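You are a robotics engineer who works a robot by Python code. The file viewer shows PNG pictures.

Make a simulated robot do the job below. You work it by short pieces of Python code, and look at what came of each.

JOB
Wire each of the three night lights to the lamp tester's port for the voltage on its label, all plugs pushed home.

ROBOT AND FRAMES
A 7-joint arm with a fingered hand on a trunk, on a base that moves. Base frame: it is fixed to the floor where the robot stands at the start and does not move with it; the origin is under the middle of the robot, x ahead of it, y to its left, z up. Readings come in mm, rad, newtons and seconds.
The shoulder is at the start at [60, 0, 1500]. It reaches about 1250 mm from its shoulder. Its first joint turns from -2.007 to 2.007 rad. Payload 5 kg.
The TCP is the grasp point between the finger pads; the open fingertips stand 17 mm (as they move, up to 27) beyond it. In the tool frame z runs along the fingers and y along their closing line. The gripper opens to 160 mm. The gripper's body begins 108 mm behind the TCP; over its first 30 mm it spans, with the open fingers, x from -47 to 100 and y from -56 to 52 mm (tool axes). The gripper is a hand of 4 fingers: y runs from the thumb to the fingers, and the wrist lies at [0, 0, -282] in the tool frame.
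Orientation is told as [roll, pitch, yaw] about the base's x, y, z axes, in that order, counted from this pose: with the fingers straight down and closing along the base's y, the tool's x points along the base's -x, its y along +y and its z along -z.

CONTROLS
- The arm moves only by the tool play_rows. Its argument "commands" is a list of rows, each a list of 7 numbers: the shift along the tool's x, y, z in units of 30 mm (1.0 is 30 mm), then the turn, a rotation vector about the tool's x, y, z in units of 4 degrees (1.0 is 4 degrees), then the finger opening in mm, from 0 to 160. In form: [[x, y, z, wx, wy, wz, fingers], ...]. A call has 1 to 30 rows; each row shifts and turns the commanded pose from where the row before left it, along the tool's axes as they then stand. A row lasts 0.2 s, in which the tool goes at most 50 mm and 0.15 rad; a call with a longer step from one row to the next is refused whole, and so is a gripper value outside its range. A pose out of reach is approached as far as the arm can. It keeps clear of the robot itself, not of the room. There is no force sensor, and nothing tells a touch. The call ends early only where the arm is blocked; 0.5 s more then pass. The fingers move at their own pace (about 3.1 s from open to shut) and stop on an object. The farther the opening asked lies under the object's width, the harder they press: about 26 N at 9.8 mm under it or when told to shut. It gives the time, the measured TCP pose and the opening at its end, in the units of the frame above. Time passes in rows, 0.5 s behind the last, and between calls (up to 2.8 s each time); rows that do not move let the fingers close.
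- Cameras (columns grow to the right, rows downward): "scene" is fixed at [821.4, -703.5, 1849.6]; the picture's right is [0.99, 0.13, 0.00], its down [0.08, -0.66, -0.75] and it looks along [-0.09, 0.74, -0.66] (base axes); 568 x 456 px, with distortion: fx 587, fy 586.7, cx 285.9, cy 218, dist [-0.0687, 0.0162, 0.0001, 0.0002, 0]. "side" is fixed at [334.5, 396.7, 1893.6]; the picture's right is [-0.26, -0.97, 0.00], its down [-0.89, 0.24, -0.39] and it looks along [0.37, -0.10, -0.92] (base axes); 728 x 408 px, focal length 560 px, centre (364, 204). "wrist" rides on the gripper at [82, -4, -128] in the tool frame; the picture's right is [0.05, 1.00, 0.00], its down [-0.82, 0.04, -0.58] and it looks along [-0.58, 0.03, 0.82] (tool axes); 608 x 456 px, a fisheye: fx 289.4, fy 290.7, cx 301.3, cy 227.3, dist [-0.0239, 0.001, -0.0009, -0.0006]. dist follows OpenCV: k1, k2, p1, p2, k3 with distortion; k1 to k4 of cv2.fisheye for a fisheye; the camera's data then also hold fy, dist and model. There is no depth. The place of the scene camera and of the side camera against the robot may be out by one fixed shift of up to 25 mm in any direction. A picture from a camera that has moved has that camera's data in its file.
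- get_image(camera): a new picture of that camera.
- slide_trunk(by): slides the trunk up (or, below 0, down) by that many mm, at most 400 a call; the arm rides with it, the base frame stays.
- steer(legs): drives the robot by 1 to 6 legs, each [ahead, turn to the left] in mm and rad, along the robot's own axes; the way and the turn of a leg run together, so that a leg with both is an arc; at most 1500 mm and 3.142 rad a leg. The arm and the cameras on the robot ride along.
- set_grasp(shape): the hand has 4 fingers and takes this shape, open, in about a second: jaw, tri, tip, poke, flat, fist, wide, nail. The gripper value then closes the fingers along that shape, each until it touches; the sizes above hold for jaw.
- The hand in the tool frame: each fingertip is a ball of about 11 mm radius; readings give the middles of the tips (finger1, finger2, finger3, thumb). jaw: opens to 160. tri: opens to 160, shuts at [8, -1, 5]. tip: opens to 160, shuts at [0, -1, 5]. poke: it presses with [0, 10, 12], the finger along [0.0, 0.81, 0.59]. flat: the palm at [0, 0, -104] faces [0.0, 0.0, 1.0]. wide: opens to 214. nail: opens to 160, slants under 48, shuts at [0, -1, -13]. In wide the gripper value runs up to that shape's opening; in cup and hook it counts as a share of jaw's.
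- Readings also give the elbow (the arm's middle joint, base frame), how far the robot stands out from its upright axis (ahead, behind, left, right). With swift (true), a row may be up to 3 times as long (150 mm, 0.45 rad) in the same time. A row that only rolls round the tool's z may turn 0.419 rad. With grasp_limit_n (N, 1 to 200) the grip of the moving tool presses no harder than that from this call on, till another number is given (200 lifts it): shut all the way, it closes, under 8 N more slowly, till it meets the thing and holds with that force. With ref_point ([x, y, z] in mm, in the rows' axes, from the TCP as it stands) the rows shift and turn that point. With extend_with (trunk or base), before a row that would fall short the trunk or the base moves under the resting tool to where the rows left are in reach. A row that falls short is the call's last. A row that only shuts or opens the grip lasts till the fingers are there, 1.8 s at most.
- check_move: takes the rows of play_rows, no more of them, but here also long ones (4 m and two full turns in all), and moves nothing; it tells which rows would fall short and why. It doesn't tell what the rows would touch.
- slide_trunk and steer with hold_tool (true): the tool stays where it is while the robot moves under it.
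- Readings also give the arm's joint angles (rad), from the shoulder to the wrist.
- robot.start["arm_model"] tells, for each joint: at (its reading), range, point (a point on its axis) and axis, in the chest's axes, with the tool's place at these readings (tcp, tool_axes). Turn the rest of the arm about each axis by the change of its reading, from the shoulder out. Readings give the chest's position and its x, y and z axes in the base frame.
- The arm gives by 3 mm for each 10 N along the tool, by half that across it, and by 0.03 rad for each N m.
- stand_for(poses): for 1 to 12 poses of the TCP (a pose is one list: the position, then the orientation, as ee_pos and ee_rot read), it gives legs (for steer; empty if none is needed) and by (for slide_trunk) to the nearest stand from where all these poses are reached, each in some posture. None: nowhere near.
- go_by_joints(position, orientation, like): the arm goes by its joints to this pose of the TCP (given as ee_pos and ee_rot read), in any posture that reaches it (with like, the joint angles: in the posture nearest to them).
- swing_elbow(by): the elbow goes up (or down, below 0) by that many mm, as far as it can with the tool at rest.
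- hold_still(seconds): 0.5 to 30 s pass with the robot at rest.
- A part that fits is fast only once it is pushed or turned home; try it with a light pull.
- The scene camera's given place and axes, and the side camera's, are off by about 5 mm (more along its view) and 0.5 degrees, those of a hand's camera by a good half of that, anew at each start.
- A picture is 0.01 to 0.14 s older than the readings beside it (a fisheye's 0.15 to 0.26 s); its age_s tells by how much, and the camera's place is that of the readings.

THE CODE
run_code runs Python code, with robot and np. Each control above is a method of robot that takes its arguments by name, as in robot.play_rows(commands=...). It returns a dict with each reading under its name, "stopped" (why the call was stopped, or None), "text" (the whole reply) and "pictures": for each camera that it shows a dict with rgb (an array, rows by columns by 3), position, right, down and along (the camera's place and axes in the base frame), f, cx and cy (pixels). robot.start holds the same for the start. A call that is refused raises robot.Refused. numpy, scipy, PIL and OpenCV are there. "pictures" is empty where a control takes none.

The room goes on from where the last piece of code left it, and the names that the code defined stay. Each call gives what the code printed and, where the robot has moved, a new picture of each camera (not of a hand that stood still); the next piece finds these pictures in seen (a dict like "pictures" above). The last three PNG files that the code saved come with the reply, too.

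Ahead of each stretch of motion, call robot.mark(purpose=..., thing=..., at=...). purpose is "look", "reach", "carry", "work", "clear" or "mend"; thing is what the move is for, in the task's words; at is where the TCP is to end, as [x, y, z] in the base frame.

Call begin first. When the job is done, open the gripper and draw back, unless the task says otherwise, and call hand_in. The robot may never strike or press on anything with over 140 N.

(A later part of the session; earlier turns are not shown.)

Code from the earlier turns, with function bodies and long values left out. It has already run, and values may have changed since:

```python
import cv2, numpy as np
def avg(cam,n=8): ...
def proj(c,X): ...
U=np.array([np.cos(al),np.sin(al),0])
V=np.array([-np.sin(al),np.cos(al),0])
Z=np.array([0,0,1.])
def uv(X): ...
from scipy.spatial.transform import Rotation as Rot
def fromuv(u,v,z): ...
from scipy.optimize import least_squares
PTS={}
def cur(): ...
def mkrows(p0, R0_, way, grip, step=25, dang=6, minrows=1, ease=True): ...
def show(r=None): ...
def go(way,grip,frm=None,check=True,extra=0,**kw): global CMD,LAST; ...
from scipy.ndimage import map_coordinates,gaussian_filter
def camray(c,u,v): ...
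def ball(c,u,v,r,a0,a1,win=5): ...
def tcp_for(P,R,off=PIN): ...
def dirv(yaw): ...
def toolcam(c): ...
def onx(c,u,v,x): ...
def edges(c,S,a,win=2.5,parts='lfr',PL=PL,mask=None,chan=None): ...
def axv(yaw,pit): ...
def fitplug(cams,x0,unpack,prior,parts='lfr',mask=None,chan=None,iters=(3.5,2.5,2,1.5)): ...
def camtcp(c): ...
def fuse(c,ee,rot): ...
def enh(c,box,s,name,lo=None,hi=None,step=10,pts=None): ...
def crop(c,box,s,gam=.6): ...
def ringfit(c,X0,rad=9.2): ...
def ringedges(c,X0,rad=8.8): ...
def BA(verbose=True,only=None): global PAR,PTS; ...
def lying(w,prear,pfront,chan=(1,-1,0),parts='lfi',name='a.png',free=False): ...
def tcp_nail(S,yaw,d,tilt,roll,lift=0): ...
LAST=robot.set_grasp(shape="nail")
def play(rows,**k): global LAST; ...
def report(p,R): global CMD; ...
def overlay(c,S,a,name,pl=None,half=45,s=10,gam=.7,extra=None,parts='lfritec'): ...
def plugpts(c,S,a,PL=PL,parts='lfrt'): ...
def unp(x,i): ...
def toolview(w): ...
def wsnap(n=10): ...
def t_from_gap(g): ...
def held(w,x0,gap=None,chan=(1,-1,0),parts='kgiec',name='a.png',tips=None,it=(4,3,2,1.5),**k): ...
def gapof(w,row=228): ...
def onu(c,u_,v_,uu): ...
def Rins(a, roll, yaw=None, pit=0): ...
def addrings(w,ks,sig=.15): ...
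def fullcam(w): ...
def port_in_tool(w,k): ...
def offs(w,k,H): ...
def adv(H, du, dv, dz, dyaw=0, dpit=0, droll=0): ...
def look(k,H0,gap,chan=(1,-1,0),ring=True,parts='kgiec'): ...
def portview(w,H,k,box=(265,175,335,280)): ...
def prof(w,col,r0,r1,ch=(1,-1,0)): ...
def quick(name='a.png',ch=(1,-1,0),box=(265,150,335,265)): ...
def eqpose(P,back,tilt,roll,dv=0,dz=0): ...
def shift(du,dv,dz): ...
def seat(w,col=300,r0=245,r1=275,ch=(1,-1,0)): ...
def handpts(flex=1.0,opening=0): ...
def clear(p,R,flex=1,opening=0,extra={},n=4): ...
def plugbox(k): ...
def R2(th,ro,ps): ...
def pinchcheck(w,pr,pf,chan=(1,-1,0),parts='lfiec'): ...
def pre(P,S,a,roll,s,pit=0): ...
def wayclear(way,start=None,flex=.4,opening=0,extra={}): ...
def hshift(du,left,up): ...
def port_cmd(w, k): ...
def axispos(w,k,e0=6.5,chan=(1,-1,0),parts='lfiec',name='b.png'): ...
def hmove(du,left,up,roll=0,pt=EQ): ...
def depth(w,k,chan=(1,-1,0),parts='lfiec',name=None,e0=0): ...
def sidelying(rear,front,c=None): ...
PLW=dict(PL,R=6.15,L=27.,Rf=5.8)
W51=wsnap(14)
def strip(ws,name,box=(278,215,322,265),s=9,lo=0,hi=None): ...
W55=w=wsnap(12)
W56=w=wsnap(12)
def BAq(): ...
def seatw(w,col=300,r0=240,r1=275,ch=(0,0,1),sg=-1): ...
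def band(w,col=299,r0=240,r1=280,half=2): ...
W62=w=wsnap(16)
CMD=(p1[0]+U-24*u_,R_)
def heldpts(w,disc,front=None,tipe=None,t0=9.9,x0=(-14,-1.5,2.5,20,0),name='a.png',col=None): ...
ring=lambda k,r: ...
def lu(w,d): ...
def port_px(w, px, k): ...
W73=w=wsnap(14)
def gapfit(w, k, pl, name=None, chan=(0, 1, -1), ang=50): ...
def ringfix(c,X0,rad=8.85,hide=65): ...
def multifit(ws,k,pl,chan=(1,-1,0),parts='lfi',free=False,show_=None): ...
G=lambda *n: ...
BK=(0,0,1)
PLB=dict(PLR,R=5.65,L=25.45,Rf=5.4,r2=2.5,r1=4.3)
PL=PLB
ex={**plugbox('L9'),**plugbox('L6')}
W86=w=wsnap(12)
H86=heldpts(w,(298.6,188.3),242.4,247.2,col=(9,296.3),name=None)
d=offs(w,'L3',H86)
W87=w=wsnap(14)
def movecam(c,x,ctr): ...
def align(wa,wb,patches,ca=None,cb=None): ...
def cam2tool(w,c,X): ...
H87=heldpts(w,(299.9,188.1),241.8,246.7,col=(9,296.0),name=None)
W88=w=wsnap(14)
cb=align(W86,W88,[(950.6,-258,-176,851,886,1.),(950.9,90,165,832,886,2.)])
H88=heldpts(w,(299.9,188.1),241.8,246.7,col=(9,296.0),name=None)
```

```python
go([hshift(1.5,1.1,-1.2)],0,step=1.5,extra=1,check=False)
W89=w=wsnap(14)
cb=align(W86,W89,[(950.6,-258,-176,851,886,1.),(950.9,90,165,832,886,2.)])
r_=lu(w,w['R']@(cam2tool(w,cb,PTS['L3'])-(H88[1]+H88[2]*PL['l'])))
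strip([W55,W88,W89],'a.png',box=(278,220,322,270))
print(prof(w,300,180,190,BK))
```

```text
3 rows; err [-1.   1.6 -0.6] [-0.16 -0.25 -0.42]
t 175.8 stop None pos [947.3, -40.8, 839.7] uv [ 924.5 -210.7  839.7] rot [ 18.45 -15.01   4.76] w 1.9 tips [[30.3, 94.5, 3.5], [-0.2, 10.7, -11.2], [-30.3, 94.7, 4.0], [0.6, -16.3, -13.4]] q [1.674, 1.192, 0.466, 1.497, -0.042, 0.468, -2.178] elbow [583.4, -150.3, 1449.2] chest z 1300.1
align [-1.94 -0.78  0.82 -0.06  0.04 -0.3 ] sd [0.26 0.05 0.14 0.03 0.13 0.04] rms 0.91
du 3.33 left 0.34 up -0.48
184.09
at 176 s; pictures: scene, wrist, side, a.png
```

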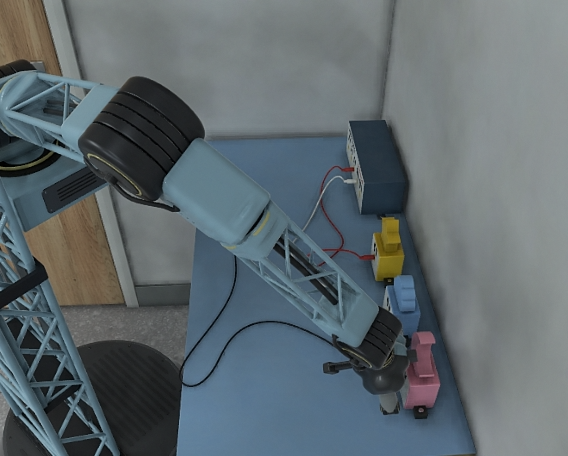

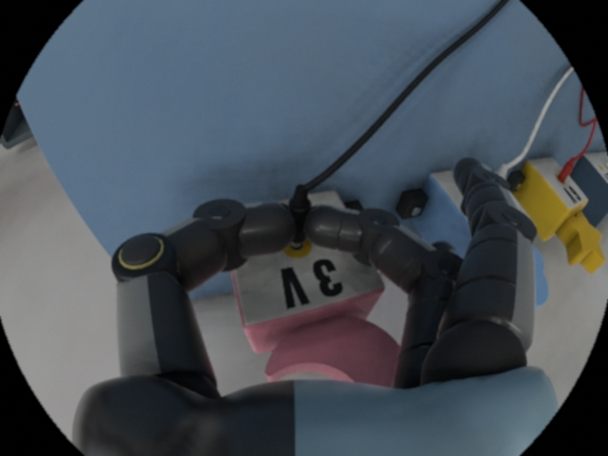

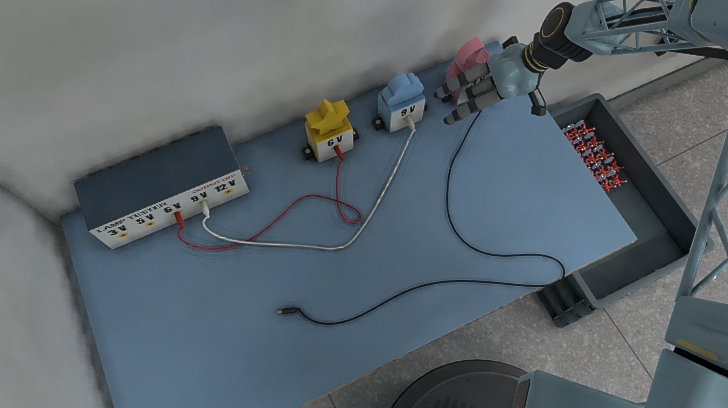

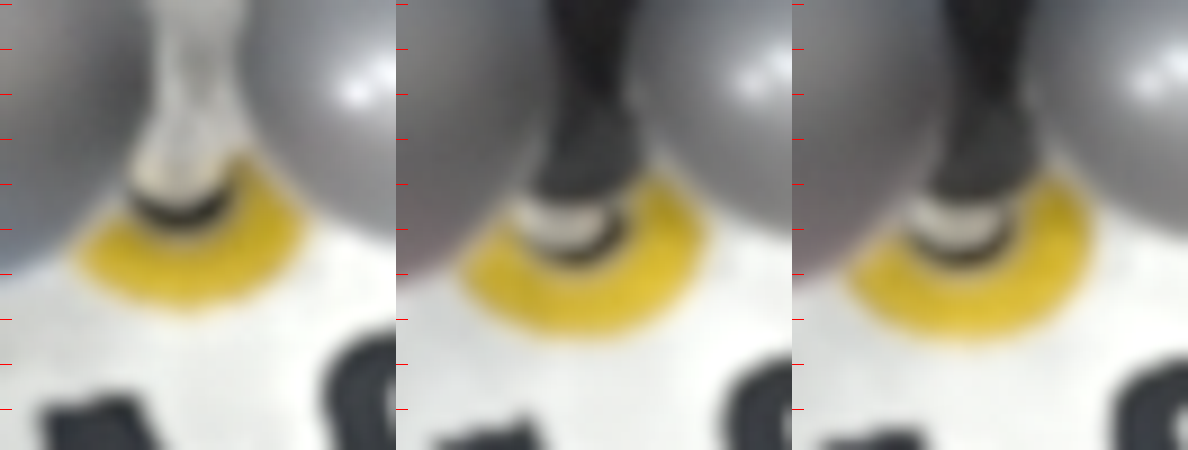

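```python
robot.mark(purpose='work',thing="black cable's plug into the 3 V night light",at=[round(float(x),1) for x in hshift(10.5,0,0)[0]])
go([hshift(2,0.2,-0.2),hshift(10.6,0.2,-0.2)],0,step=1.6,ease=False,check=False)
W90=w=wsnap(14);enh(w,(265,165,335,265),8,'b.png',lo=5,hi=130)
print(prof(w,300,168,190,BK))
strip([W56,W89,W90],'a.png',box=(278,220,322,270))
```

```text
7 rows; err [-3.1  0.2 -1. ] [-0.07  0.05  0.18]
t 177.6 stop None pos [955.5, -40.0, 839.2] uv [ 932.7 -211.4  839.2] rot [ 18.56 -14.73   5.33] w 1.0 tips [[30.3, 94.5, 3.5], [-0.2, 10.7, -11.2], [-30.3, 94.7, 4.0], [-0.5, -16.8, -13.6]] q [1.662, 1.203, 0.466, 1.466, -0.044, 0.49, -2.176] elbow [588.4, -146.9, 1442.8] chest z 1300.2
176.21
at 178 s; pictures: scene, wrist, side, b.png, a.png
```

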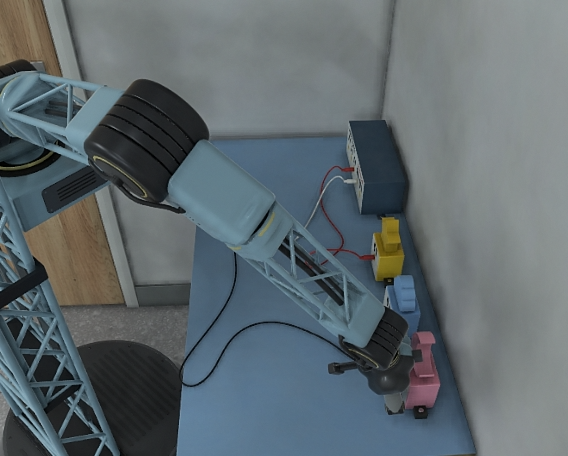

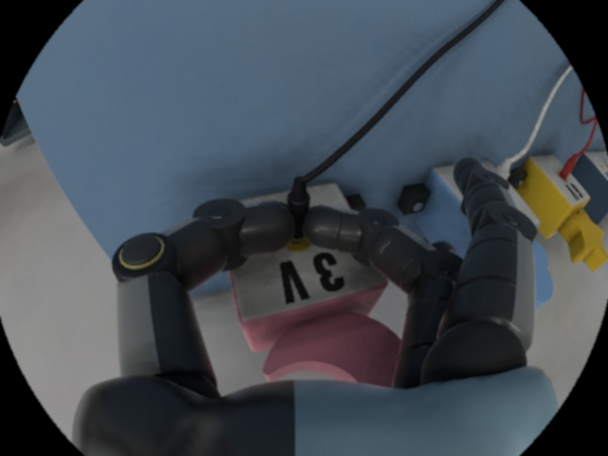

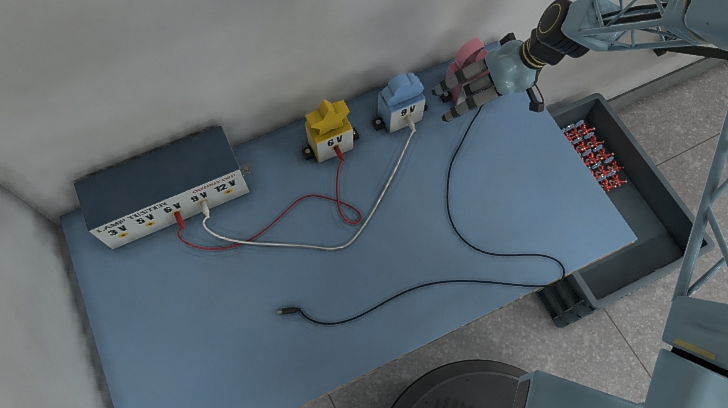

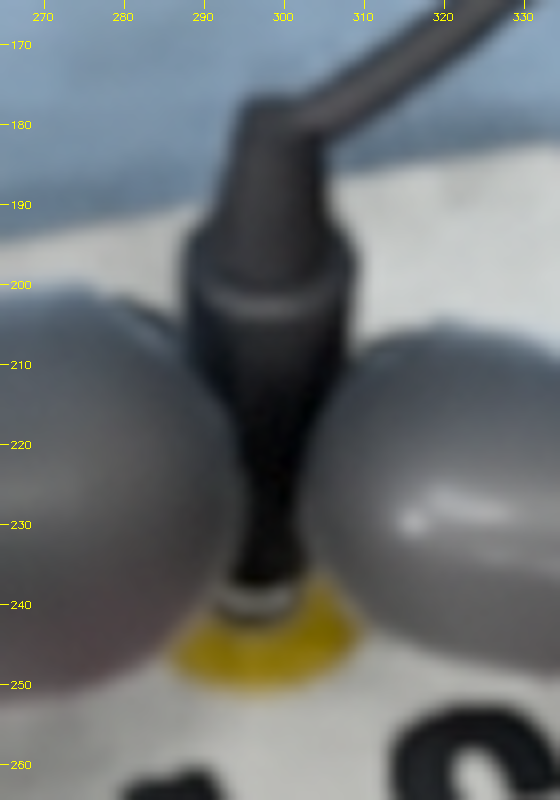

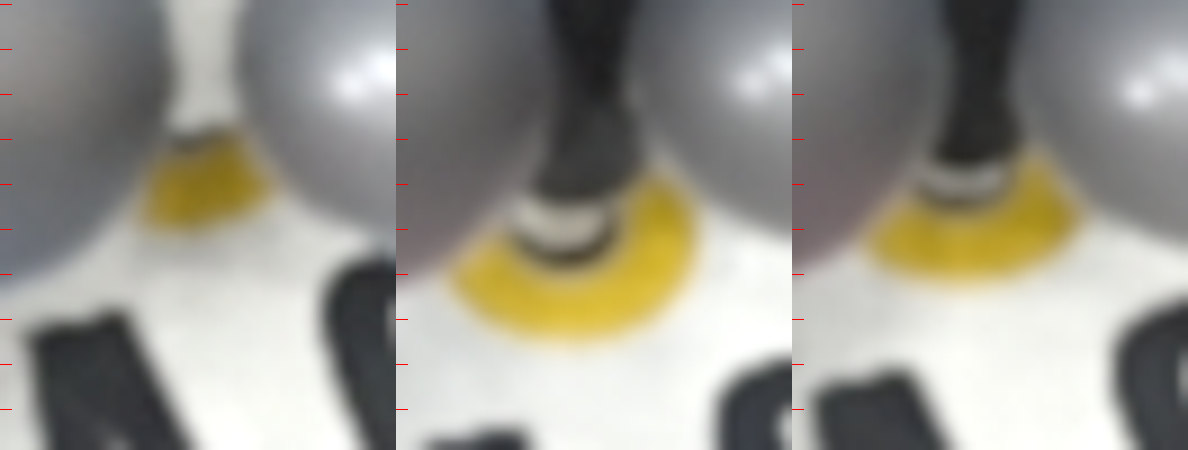

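```python
cb=align(W86,W90,[(950.6,-258,-176,851,886,1.),(950.9,90,165,832,886,2.)])
H90=heldpts(w,(298.0,180.2),237.6,col=(9,296.3),name='a.png')
Pt=cam2tool(w,cb,PTS['L3'])
lu(w,w['R']@(Pt-(H90[1]+H90[2]*PL['l'])))
def angs(w,a):
    R=w['R'];l=R[:,1]-(R[:,1]@U)*U;l/=np.linalg.norm(l);u_=np.cross(U,l);b=R@a;print('plug points left',np.degrees(b@l).round(1),'up',np.degrees(b@u_).round(1))
angs(w,H90[2]);angs(W89,H88[2])
Hc=held(w,H90[0],5,BK,'kgec',name='b.png');angs(w,Hc[2]);lu(w,w['R']@(Pt-(Hc[1]+Hc[2]*PL['l'])))
for nm,w_,k,dsc,fr,cl in(('W56',W56,'L9',(298.7,173.5),233.4,(0,299.3)),('W73',W73,'T9',(296,189),230.8,(0,297.4))):
    PL=PLW;H_=heldpts(w_,dsc,fr,col=cl,name=None);angs(w_,H_[2]);PL=PLB
```

```text
align [-4.13  0.7   1.65 -0.14  0.05 -0.5 ] sd [0.27 0.06 0.15 0.03 0.13 0.04] rms 1.17
held [-11.07  -2.09   0.34  13.9    1.06] res [-0.   0.   0.  -0.  -0.   0.4] d 13.9 tip [-20.   -1.9   2.6]
du 0.77 left -0.02 up -1.1
plug points left 0.8 up 1.7
plug points left -1.0 up -0.0
held [-11.45  -2.78  -0.06  11.51  -1.33] sd [0.1  0.25 0.09 0.38 0.53] rms 0.52 d 13.3 t 9.9 tip [-20.5  -3.    1.8] n 22
plug points left -1.6 up 4.1
du 0.53 left 1.05 up -1.97
held [-7.28 -0.75  0.   17.06  2.85] res [-0.   0.1  0.  -0.  -0.1  1. ] d 10.8 tip [-16.1  -0.3   2.7]
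plug points left 3.9 up -0.2
held [-7.96 -1.82  4.6  33.64  2.64] res [-0.   0.1  0.  -0.  -0.1  0.9] d 16.2 tip [-15.6  -1.4   9.7]
plug points left 1.9 up -0.2
at 178 s; pictures: a.png, b.png
```

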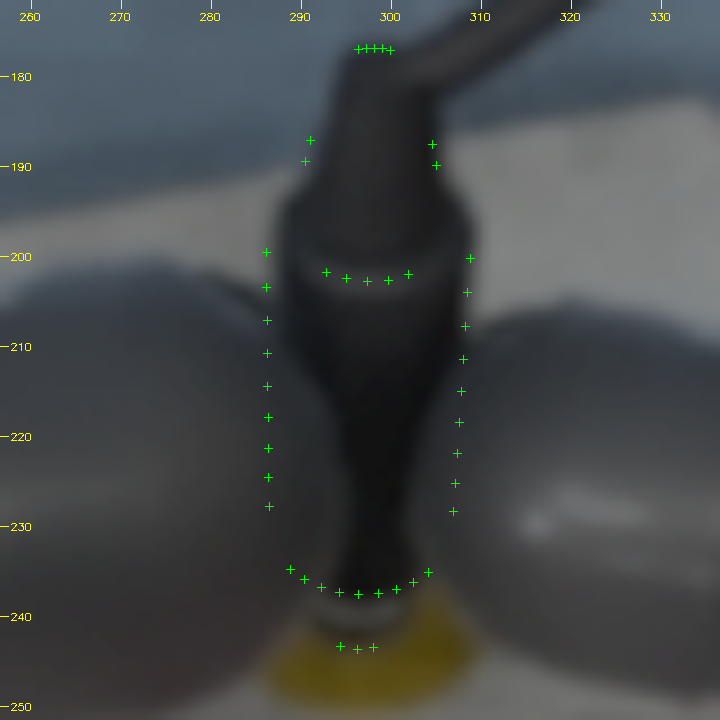

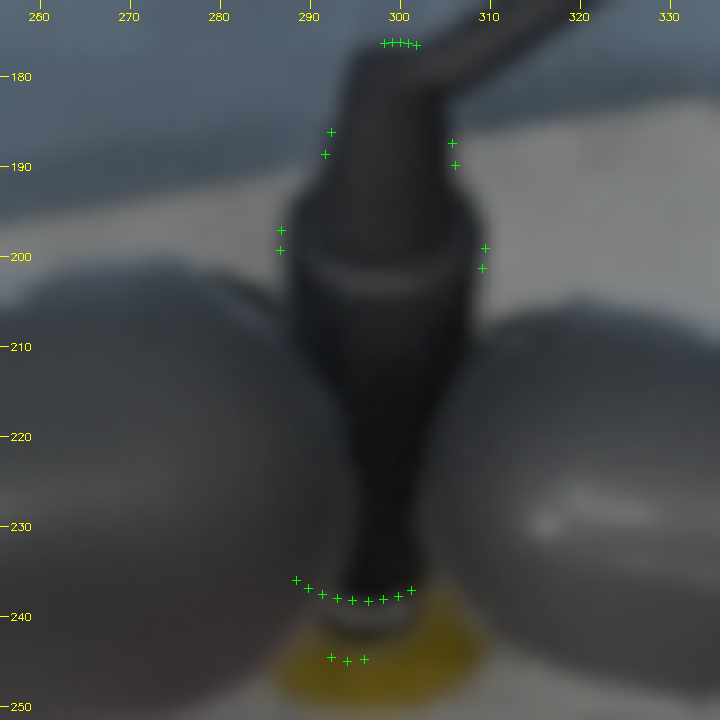

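```python
go([hshift(2.2,0,1.4)],0,step=1.3,ease=False,check=False)
W91=w=wsnap(14);enh(w,(265,165,335,265),8,'b.png',lo=5,hi=130)
print(prof(w,300,166,190,BK))
strip([W89,W90,W91],'a.png',box=(278,220,322,270))
for w_ in (W90,W91): print(prof(w_,297,230,239,(1,1,1)),prof(w_,297,244,256,(0,1,-1)))
```

```text
3 rows; err [-1.9  1.5 -0.9] [-0.07  0.05  0.18]
t 178.5 stop None pos [959.0, -38.7, 840.6] uv [ 936.4 -210.7  840.6] rot [ 18.56 -14.73   5.33] w 0.4 tips [[30.3, 94.5, 3.5], [-0.2, 10.7, -11.2], [-30.3, 94.7, 4.0], [-0.5, -16.8, -13.6]] q [1.658, 1.203, 0.466, 1.459, -0.044, 0.496, -2.173] elbow [588.5, -147.1, 1445.1] chest z 1300.1
170.04
240.01 251.13
234.1 247.0
at 178 s; pictures: scene, wrist, side, b.png, a.png
```

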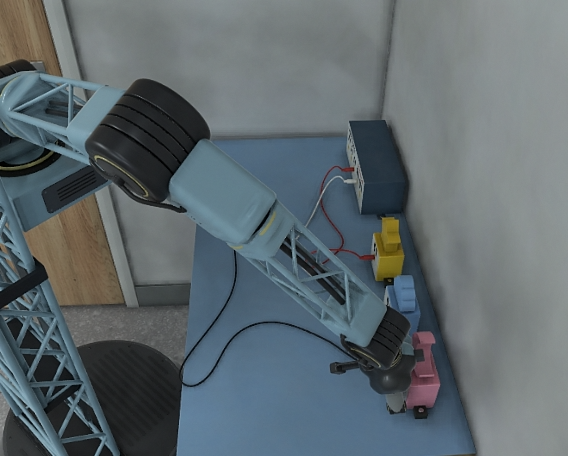

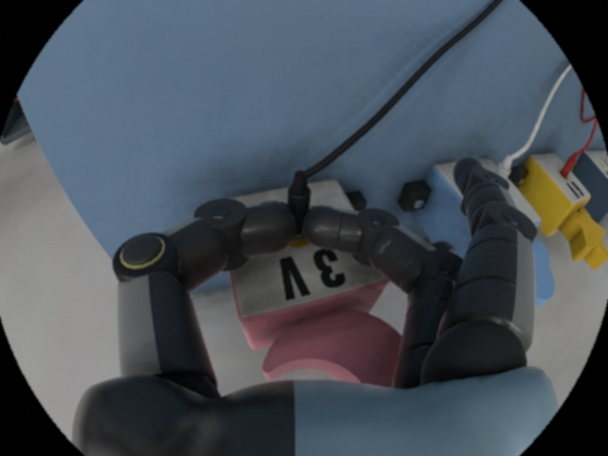

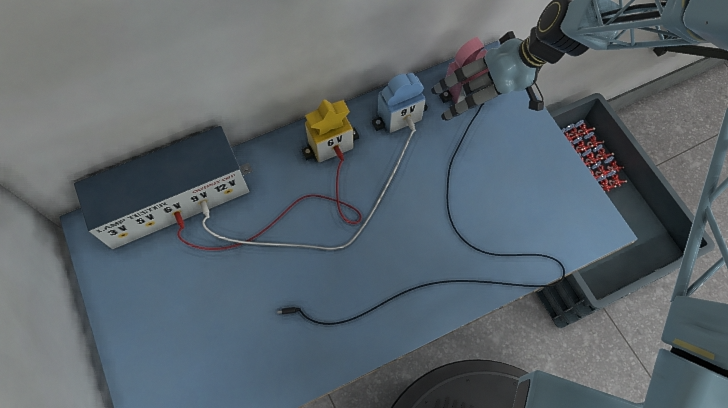

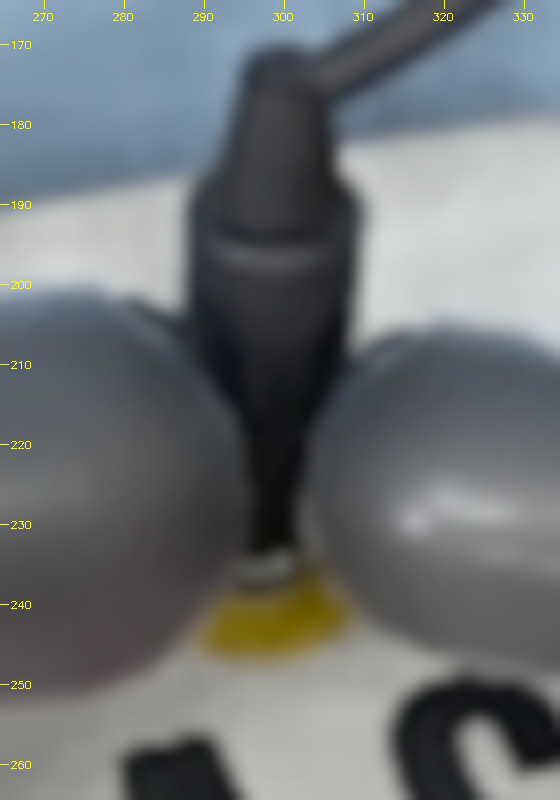

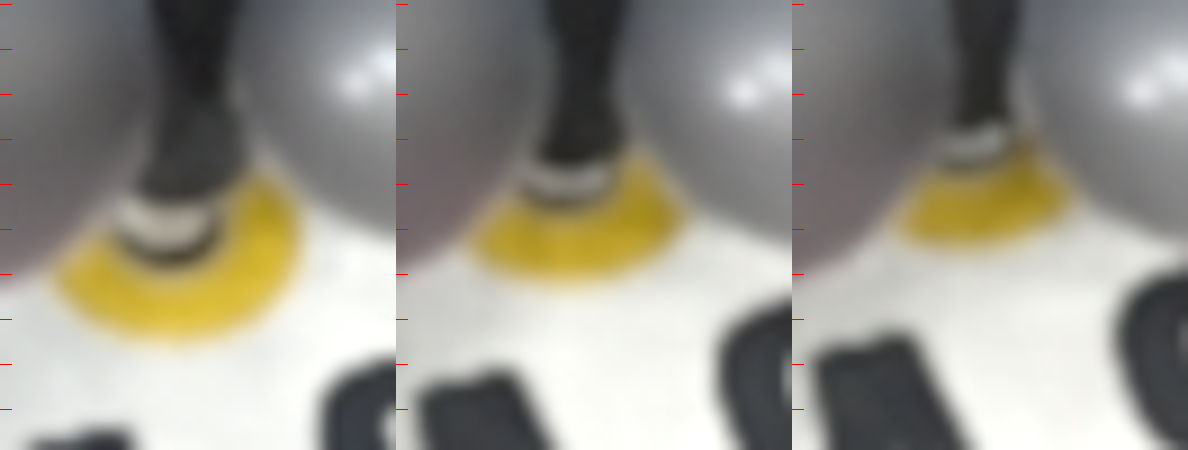

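```python
robot.mark(purpose='work',thing="black cable's plug at the 3 V night light: shift the grip back",at=[round(float(x),1) for x in hshift(-11.5,0,0)[0]])
play([[0,0,0,0,0,0,7]])
W92=w=wsnap(8);r92=prof(w,300,160,185,BK);print(r92,prof(w,297,225,236,(1,1,1)),prof(w,297,240,252,(0,1,-1)))
if 163<r92<173:
    go([hshift(-11.5,-0.6,-0.6)],7,step=4,check=False)
    W93=w=wsnap(12);enh(w,(265,165,335,275),8,'b.png',lo=5,hi=130)
    print(prof(w,301,175,198,BK),prof(w,298,238,247,(1,1,1)),prof(w,298,250,262,(0,1,-1)))
    strip([W91,W92,W93],'a.png',box=(278,160,322,265),s=7)
```

```text
165.58 229.96 242.74
3 rows; err [-0.2  1.5 -0.4] [-0.06 -0.07  0.07]
t 181.0 stop None pos [949.4, -41.2, 840.4] uv [ 926.5 -211.4  840.4] rot [ 18.56 -14.84   5.21] w 7.4 tips [[30.0, 120.9, -11.0], [0.4, 14.4, -11.3], [-29.9, 118.5, -10.3], [0.2, -17.1, -13.7]] q [1.674, 1.194, 0.469, 1.489, -0.047, 0.478, -2.18] elbow [584.6, -153.1, 1444.1] chest z 1300.1
183.88 242.39 254.43
at 181 s; pictures: scene, wrist, side, b.png, a.png
```

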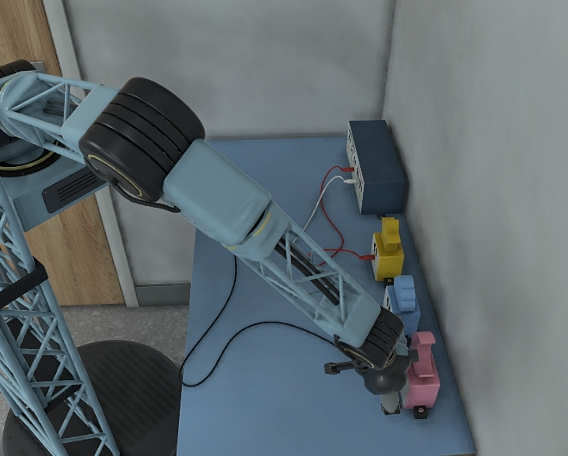

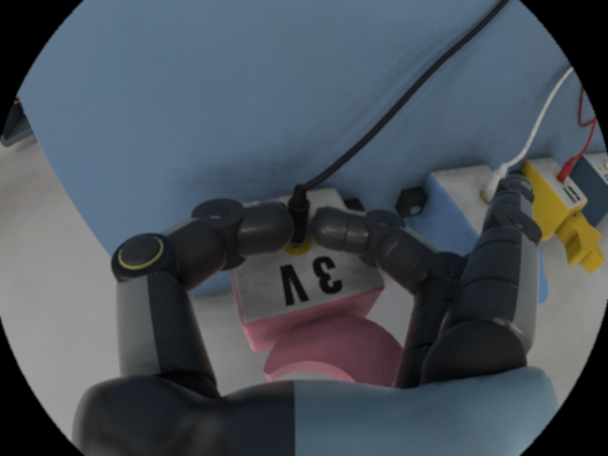

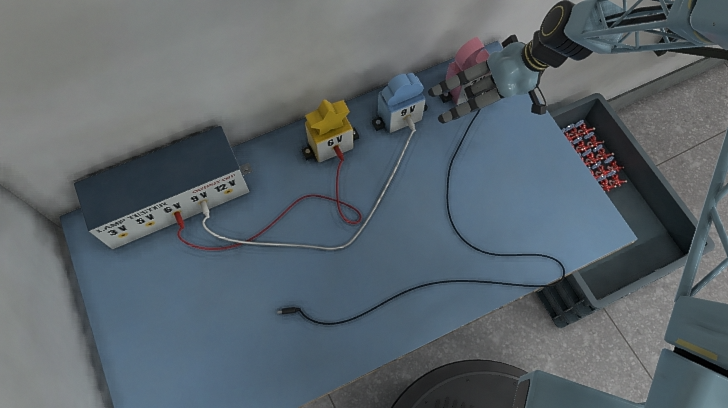

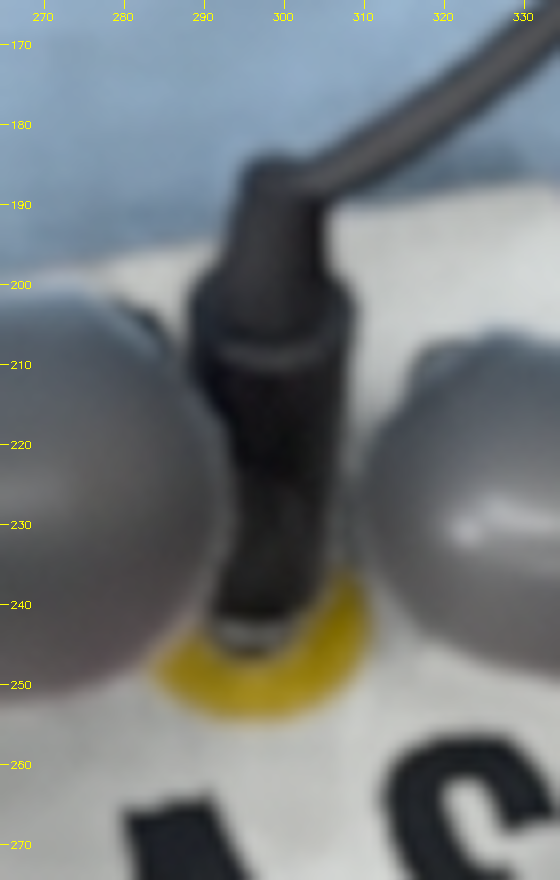

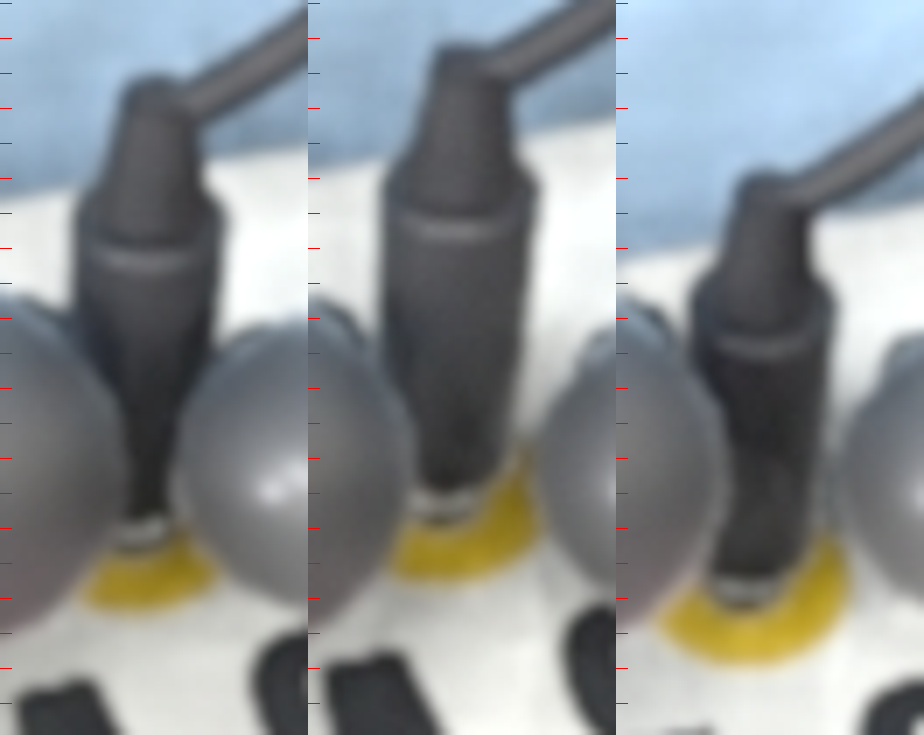

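```python
cb=align(W86,W93,[(950.6,-258,-176,851,886,1.)])
P=CMD[0]+w['R']@cam2tool(w,cb,PTS['L3']);print(uv(P),uv(port_cmd(w,'L3')))
tgt=eqpose(P,27.0,26,18,dz=-1.0)
print(uv(tgt[0]),uv(CMD[0]),clear(*eqpose(PTS['L3'],27,26,18,dz=-1),0,18,ex),clear(*eqpose(PTS['L3'],20,26,18),1,7,ex))
robot.mark(purpose='reach',thing="black cable's plug at the 3 V night light",at=[round(float(x),1) for x in tgt[0]])
play([[0,0,0,0,0,0,18]])
go([tgt],18,step=4,dang=3,check=False)
W94=w=wsnap(14);enh(w,(255,165,345,285),7,'a.png',lo=5,hi=130)
addrings(w,['L3']);BAq()
x=axispos(w,'L3',6.5,chan=(1,1,0),parts='lfiec',name='b.png')
print(prof(w,299,248,260,(1,1,1)),prof(w,299,260,272,(0,1,-1)))
```

```text
align [-1.77 -0.35  0.65  0.    0.2   1.4 ] sd [0.29 0.11 0.16 0.12 0.25 0.3 ] rms 1.12
[ 951.4 -215.4  841.4] [ 949.7 -215.2  841.9]
[ 930.2 -211.5  829.2] [ 926.4 -212.9  840.8] [(7.3, 'f3', 'L9'), (7.3, 'f3', 'L9top'), (15.0, 'th', 'L3'), (16.0, 'f2', 'L3')] [(8.0, 'th', 'L3'), (9.0, 'f2', 'L3'), (13.7, 'f3', 'L3top'), (18.8, 'f3', 'L3')]
4 rows; err [-0.8  1.1 -0. ] [-0.26  0.17 -0.37]
t 183.0 stop None pos [952.2, -39.5, 829.2] uv [ 929.5 -210.3  829.2] rot [ 19.6  -24.47   1.55] w 17.7 tips [[29.8, 122.1, -13.0], [0.4, 18.7, -11.4], [-29.9, 116.2, -6.7], [-0.3, -21.6, -14.1]] q [1.792, 1.244, 0.576, 1.588, -0.047, 0.255, -2.269] elbow [552.6, -198.8, 1425.5] chest z 1300.2
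L3 [299.84 253.56] [-0.33  0.39  8.83]
e,yaw,pitch,offs [ 5.58 -0.68  5.47  0.06 -0.06] sd [0.63 0.28 0.45 0.13 0.27] rms 1.19 | pads: back of shoulder 21.1 left -0.9 up 0.5 | from face 26.6 left -0.5 up -2.1
258.23 267.95
at 183 s; pictures: scene, wrist, side, a.png, b.png
```

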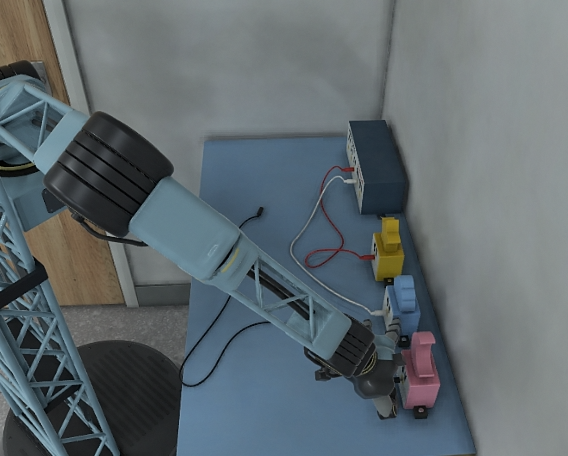

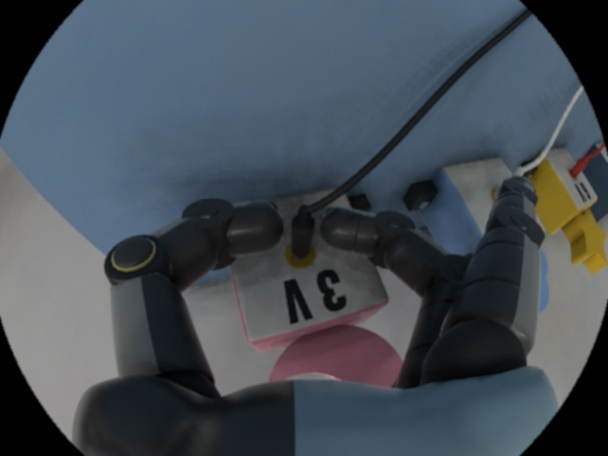

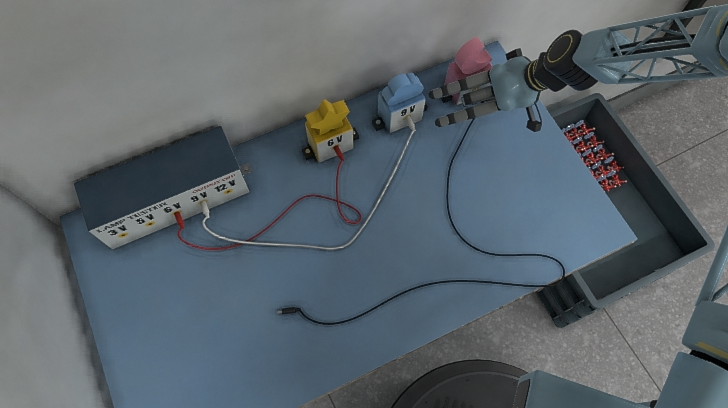

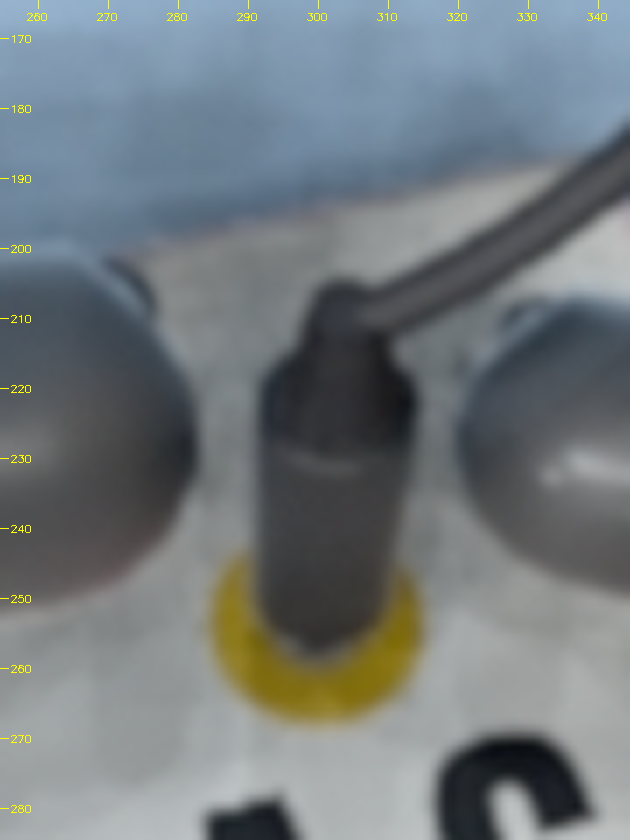

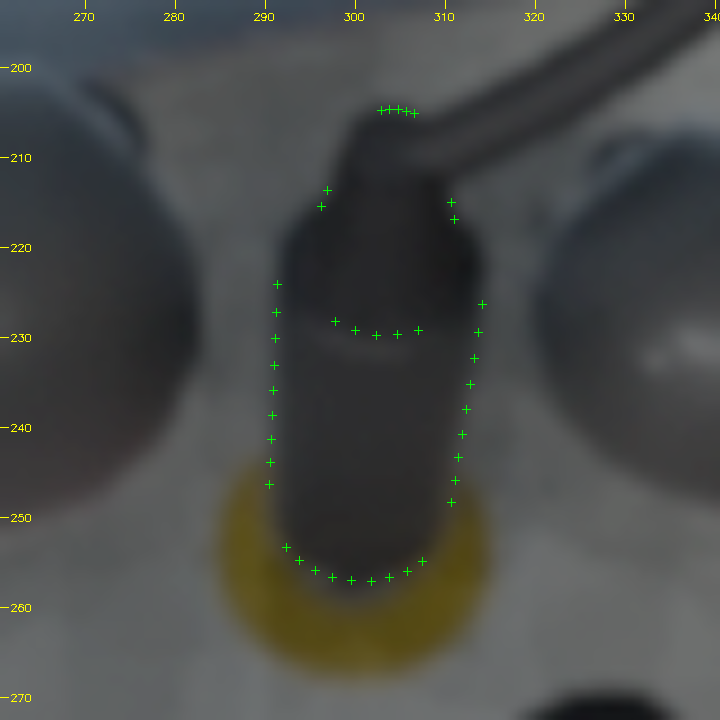

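```python
robot.mark(purpose='work',thing="black cable's plug home in the 3 V night light",at=[round(float(x),1) for x in hshift(14.5,0.5,1.8)[0]])
go([hshift(0.5,0.6,0)],12,step=2,check=False,grasp_limit_n=200)
play([[0,0,0,0,0,0,0]]*2);show()
W95=w=wsnap(10);print(seat(w))
if 5.5<LAST['gripper_width']<9:
    go([hshift(2,0,1.8),hshift(14.3,0,1.8)],0,step=2,ease=False,check=False)
    W96=w=wsnap(14);enh(w,(255,165,345,285),7,'a.png',lo=5,hi=130);print(seat(w),seat(w,299));gapfit(w,'L3',PLB)
    strip([W62,W95,W96],'b.png',box=(278,235,322,275))
```

```text
1 rows; err [-0.7  0.4 -0.5] [-0.05  0.23 -0.27]
t 184.2 stop None pos [952.7, -39.5, 828.9] uv [ 930.  -210.4  828.9] rot [ 19.82 -24.41   1.55] w 12.1 tips [[30.2, 115.4, -7.7], [0.0, 13.7, -12.4], [-30.1, 116.3, -8.0], [0.2, -18.6, -15.6]] q [1.792, 1.246, 0.578, 1.587, -0.049, 0.255, -2.269] elbow [554.6, -194.8, 1424.2] chest z 1300.1
t 185.3 stop None pos [952.7, -39.8, 828.9] uv [ 930.  -210.7  828.9] rot [ 19.82 -24.41   1.55] w 6.9 tips [[30.6, 106.3, -0.9], [-0.5, 13.3, -13.1], [-30.3, 96.4, 3.1], [0.0, -16.3, -14.6]] q [1.792, 1.246, 0.578, 1.585, -0.049, 0.257, -2.269] elbow [554.6, -194.8, 1424.2] chest z 1300.1
(np.float64(259.46), np.float64(267.63), np.float64(8.17))
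8 rows; err [-9.1 -0.   0.9] [-0.01  0.4  -0.25]
t 187.1 stop None pos [958.5, -37.9, 832.0] uv [ 936.  -209.8  832. ] rot [ 19.88 -24.24   1.55] w 7.5 tips [[30.0, 98.0, 3.2], [-0.5, 13.3, -13.1], [-29.8, 94.7, 4.3], [0.1, -14.6, -15.6]] q [1.78, 1.248, 0.576, 1.567, -0.047, 0.269, -2.258] elbow [557.2, -195.3, 1423.7] chest z 1300.9
(np.float64(254.89), np.float64(259.89), np.float64(5.0)) (np.float64(254.87), np.float64(259.87), np.float64(5.0))
L3 tan 0.48 band mm [2.9  2.95 3.   2.9  2.8  2.8  2.75 2.8  2.9  3.   2.8 ] centre mean 2.81 outer 9.23
at 187 s; pictures: scene, wrist, side, a.png, b.png
```

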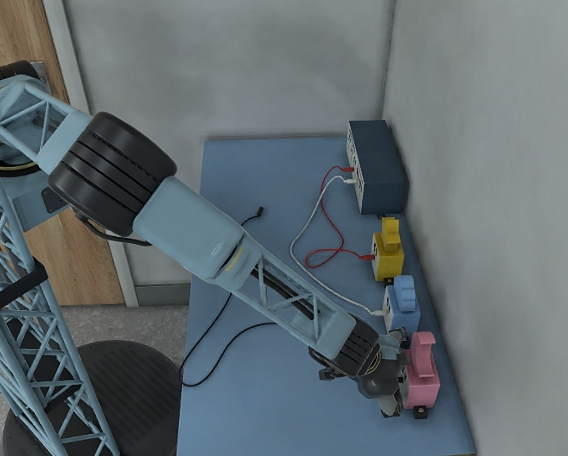

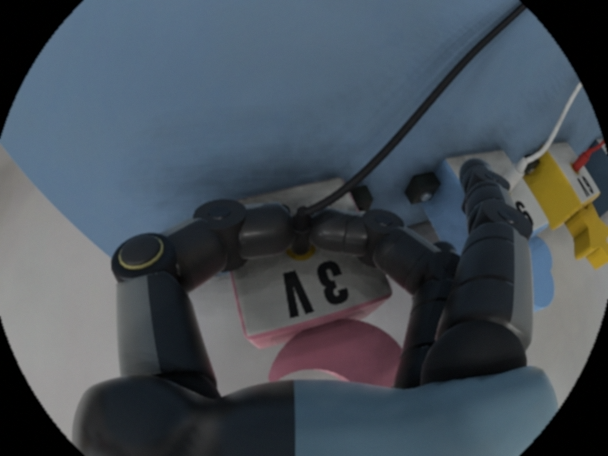

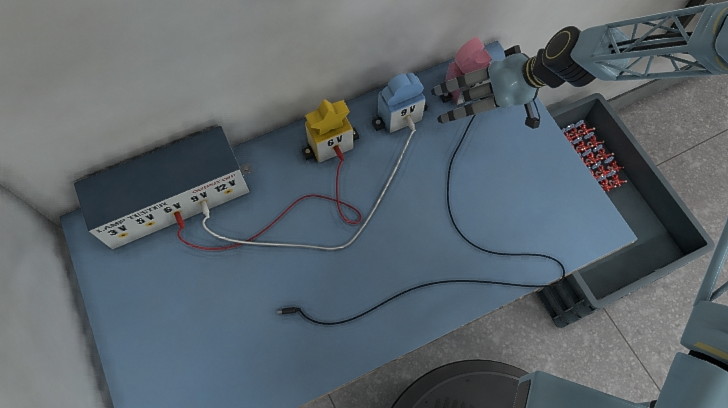

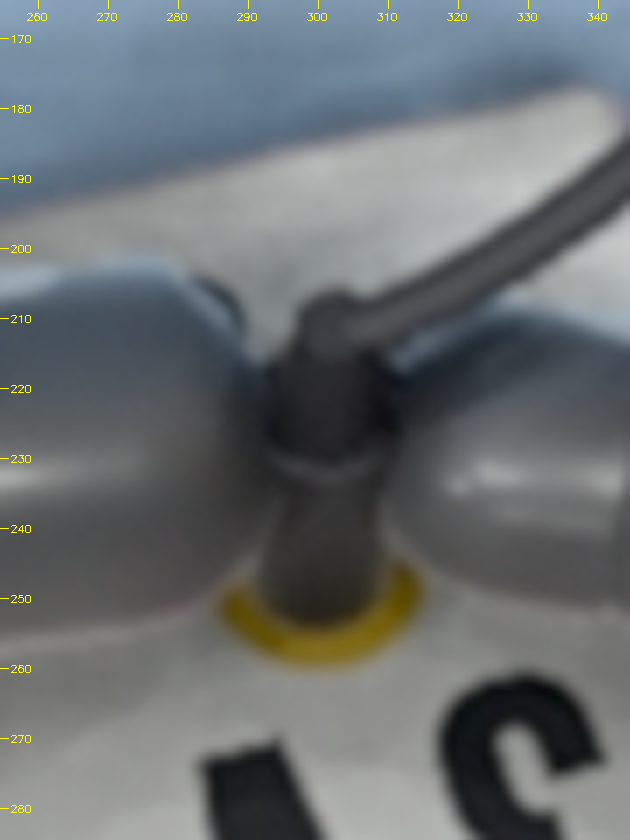

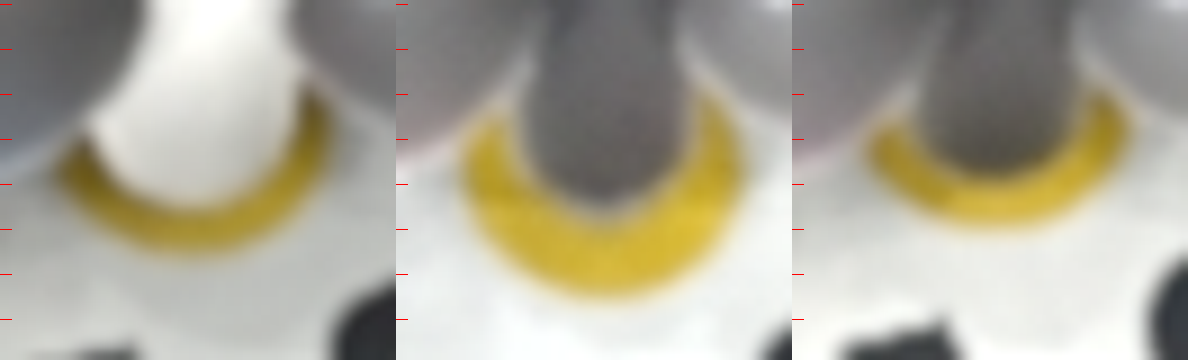

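```python
robot.mark(purpose='work',thing="black cable's plug in the 3 V night light: light pull check",at=[round(float(x),1) for x in hshift(-10.6,0,0)[0]])
go([hshift(-10.6,0,-0.5)],0,step=3.6,ease=False,check=False)
W97=w=wsnap(14);print(seat(w),seat(w,299));gapfit(w,'L3',PLB)
exT={**plugbox('T6'),**plugbox('T9')}
for tilt in (16,20,25,30):
    a_=np.array([-np.cos(np.radians(tilt)),0,np.sin(np.radians(tilt))]);S_=np.array([0,-1.8,-12.6])+9.9*np.array([a_[2],0,-a_[0]])+15*a_
    for roll in (50,53,56):
        print('cage',tilt,roll,clear(*pre(PTS['T3'],S_,a_,roll,-2.5),1,0,exT,4))
for tilt in (27,33,38):
    for roll in (46,49):
        print('eq',tilt,roll,clear(*eqpose(PTS['T3'],20,tilt,roll),1,7,exT,4),clear(*eqpose(PTS['T3'],27,tilt,roll),0,16,exT,2))
s=avg('side',10);enh(s,(265,290,335,335),12,'a.png')
```

```text
3 rows; err [-0.8  1.9  0.1] [-0.05  0.17 -0.33]
t 187.9 stop None pos [956.3, -37.7, 830.8] uv [ 933.9 -209.2  830.8] rot [ 19.82 -24.47   1.49] w 7.1 tips [[30.0, 98.0, 3.2], [-0.5, 13.3, -13.1], [-29.8, 94.7, 4.3], [0.1, -15.8, -15.4]] q [1.787, 1.246, 0.578, 1.576, -0.051, 0.262, -2.26] elbow [555.9, -192.1, 1425.8] chest z 1299.1
(np.float64(254.89), np.float64(259.94), np.float64(5.04)) (np.float64(254.9), np.float64(259.91), np.float64(5.01))
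L3 tan 0.47 band mm [3.   3.05 3.05 3.05 2.9  2.9  2.95 2.95 2.9  2.95 3.  ] centre mean 2.95 outer 8.37
cage 16 50 [(-1.5, 'palm', 'tester'), (2.2, 'th', 'pT6'), (6.1, 'f3', 'tester'), (9.6, 'th', 'tester')]
cage 16 53 [(-1.5, 'palm', 'tester'), (-0.2, 'th', 'pT6'), (6.5, 'f3', 'tester'), (9.6, 'th', 'tester')]
cage 16 56 [(-2.6, 'th', 'pT6'), (-1.5, 'palm', 'tester'), (4.4, 'palm', 'pT6'), (7.1, 'f3', 'tester')]
cage 20 50 [(4.3, 'th', 'pT6'), (5.6, 'palm', 'tester'), (6.6, 'f3', 'tester'), (9.6, 'th', 'tester')]
cage 20 53 [(2.5, 'th', 'pT6'), (5.6, 'palm', 'tester'), (7.0, 'f3', 'tester'), (9.6, 'th', 'tester')]
cage 20 56 [(1.1, 'th', 'pT6'), (5.6, 'palm', 'pT6'), (5.6, 'palm', 'tester'), (7.1, 'th', 'table')]
cage 25 50 [(7.2, 'f3', 'tester'), (8.1, 'th', 'pT6'), (9.8, 'th', 'tester'), (10.7, 'f2', 'tester')]
cage 25 53 [(7.3, 'th', 'pT6'), (7.7, 'f3', 'tester'), (9.8, 'th', 'tester'), (10.1, 'th', 'table')]
cage 25 56 [(6.3, 'th', 'table'), (6.4, 'palm', 'pT6'), (6.9, 'th', 'pT6'), (8.3, 'f3', 'tester')]
cage 30 50 [(7.9, 'f3', 'tester'), (9.9, 'th', 'tester'), (10.7, 'f2', 'tester'), (12.6, 'th', 'pT6')]
cage 30 53 [(8.4, 'f3', 'tester'), (9.1, 'th', 'table'), (9.9, 'th', 'tester'), (10.7, 'f2', 'tester')]
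cage 30 56 [(5.4, 'th', 'table'), (7.4, 'palm', 'pT6'), (9.0, 'f3', 'tester'), (9.9, 'th', 'tester')]
eq 27 46 [(2.8, 'f3', 'tester'), (7.6, 'th', 'table'), (7.9, 'th', 'tester'), (8.8, 'f2', 'tester')] [(4.4, 'th', 'table'), (14.9, 'th', 'tester')]
eq 27 49 [(3.4, 'f3', 'tester'), (5.7, 'th', 'table'), (7.9, 'th', 'tester'), (8.8, 'f2', 'tester')] [(2.5, 'th', 'table'), (13.7, 'palm', 'pT6')]
eq 33 46 [(3.8, 'f3', 'tester'), (7.3, 'th', 'table'), (8.0, 'th', 'tester'), (8.7, 'f2', 'tester')] [(4.1, 'th', 'table'), (15.0, 'th', 'tester')]
eq 33 49 [(4.0, 'f3', 'tester'), (4.3, 'th', 'table'), (8.0, 'th', 'tester'), (8.7, 'f2', 'tester')] [(2.2, 'th', 'table'), (15.0, 'th', 'tester')]
eq 38 46 [(4.3, 'f3', 'tester'), (6.5, 'th', 'table'), (8.0, 'th', 'tester'), (8.6, 'f2', 'tester')] [(3.8, 'th', 'table'), (15.0, 'th', 'tester')]
eq 38 49 [(3.0, 'th', 'table'), (4.5, 'f3', 'tester'), (8.0, 'th', 'tester'), (8.6, 'f2', 'tester')] [(1.3, 'th', 'table'), (15.0, 'th', 'tester')]
at 188 s; pictures: scene, wrist, side, a.png
```

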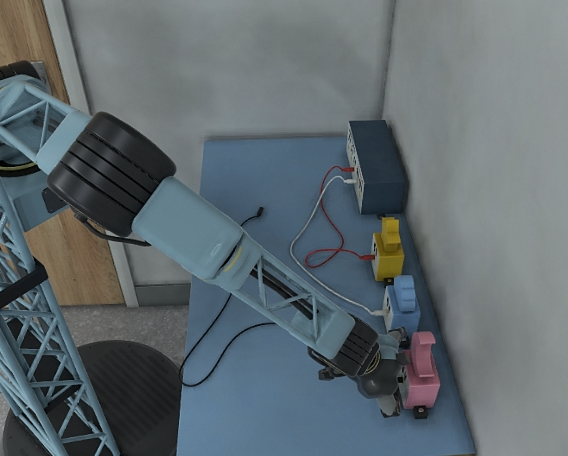

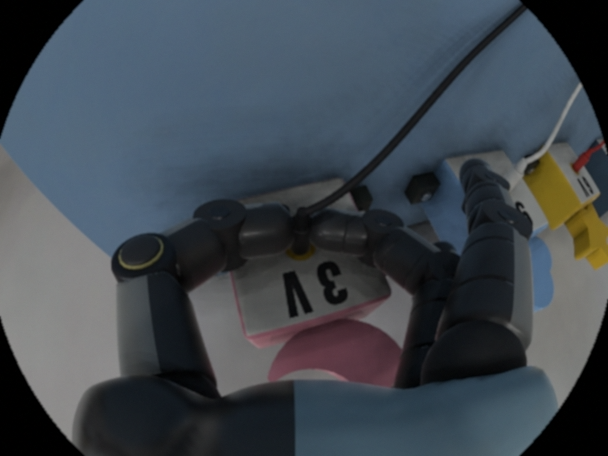

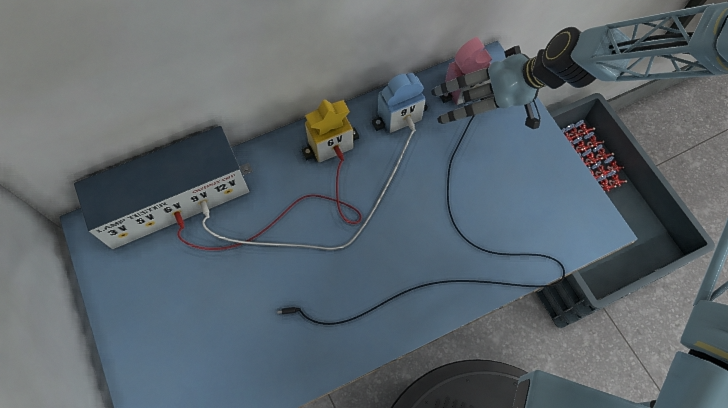

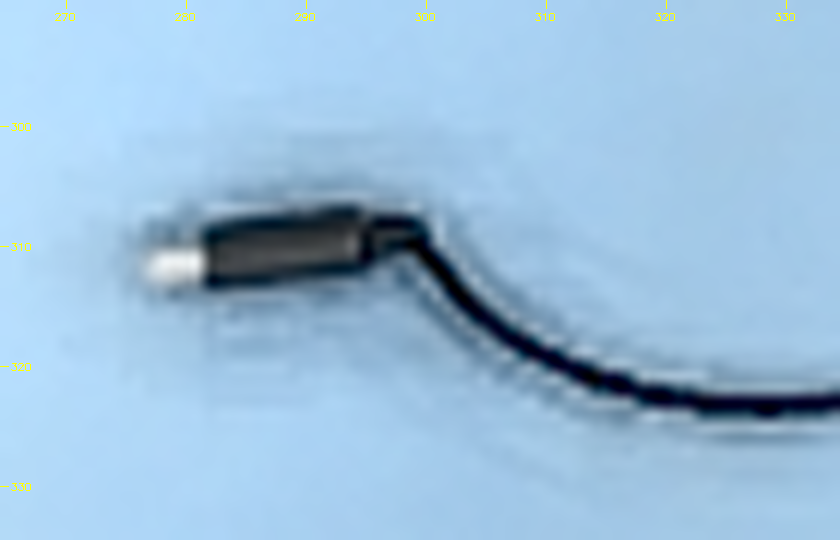

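```python
for roll in (18,24,28,32,36,40,45):
    out=[]
    for tilt in (16,22,30):
        a_=np.array([-np.cos(np.radians(tilt)),0,np.sin(np.radians(tilt))]);S_=np.array([0,-1.8,-12.6])+9.9*np.array([a_[2],0,-a_[0]])+11*a_
        po=pre(PTS['T3'],S_,a_,roll,-2.5)
        out.append(min(clear(*po,1,0,exT,1)[0],clear(*po,0,7,exT,1)[0]))
    out.append(clear(*eqpose(PTS['T3'],27,27,roll),0,18,exT,1)[0]);out.append(clear(*eqpose(PTS['T3'],20,27,roll),1,7,exT,1)[0])
    print(roll,out)
```

```text
18 [(5.6, 'th', 'tester'), (5.7, 'th', 'tester'), (5.0, 'f1', 'wall'), (3.6, 'f1', 'wall'), (7.8, 'f3', 'tester')]
24 [(5.5, 'f3', 'tester'), (5.7, 'th', 'tester'), (5.9, 'th', 'tester'), (7.2, 'f1', 'wall'), (4.8, 'f3', 'tester')]
28 [(4.9, 'f3', 'tester'), (5.7, 'th', 'tester'), (5.9, 'th', 'tester'), (10.2, 'f1', 'wall'), (3.1, 'f3', 'tester')]
32 [(-1.2, 'palm', 'tester'), (5.3, 'palm', 'tester'), (5.9, 'th', 'tester'), (13.5, 'th', 'table'), (1.9, 'f3', 'tester')]
36 [(-5.5, 'palm', 'tester'), (5.2, 'palm', 'tester'), (5.9, 'th', 'tester'), (10.6, 'th', 'table'), (1.3, 'f3', 'tester')]
40 [(-5.5, 'palm', 'tester'), (5.2, 'palm', 'tester'), (5.9, 'th', 'tester'), (7.7, 'th', 'table'), (1.4, 'f3', 'tester')]
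45 [(-5.5, 'palm', 'tester'), (5.2, 'palm', 'tester'), (5.9, 'th', 'tester'), (4.3, 'th', 'table'), (2.4, 'f3', 'tester')]
at 188 s; pictures: none, as the robot has not moved
```

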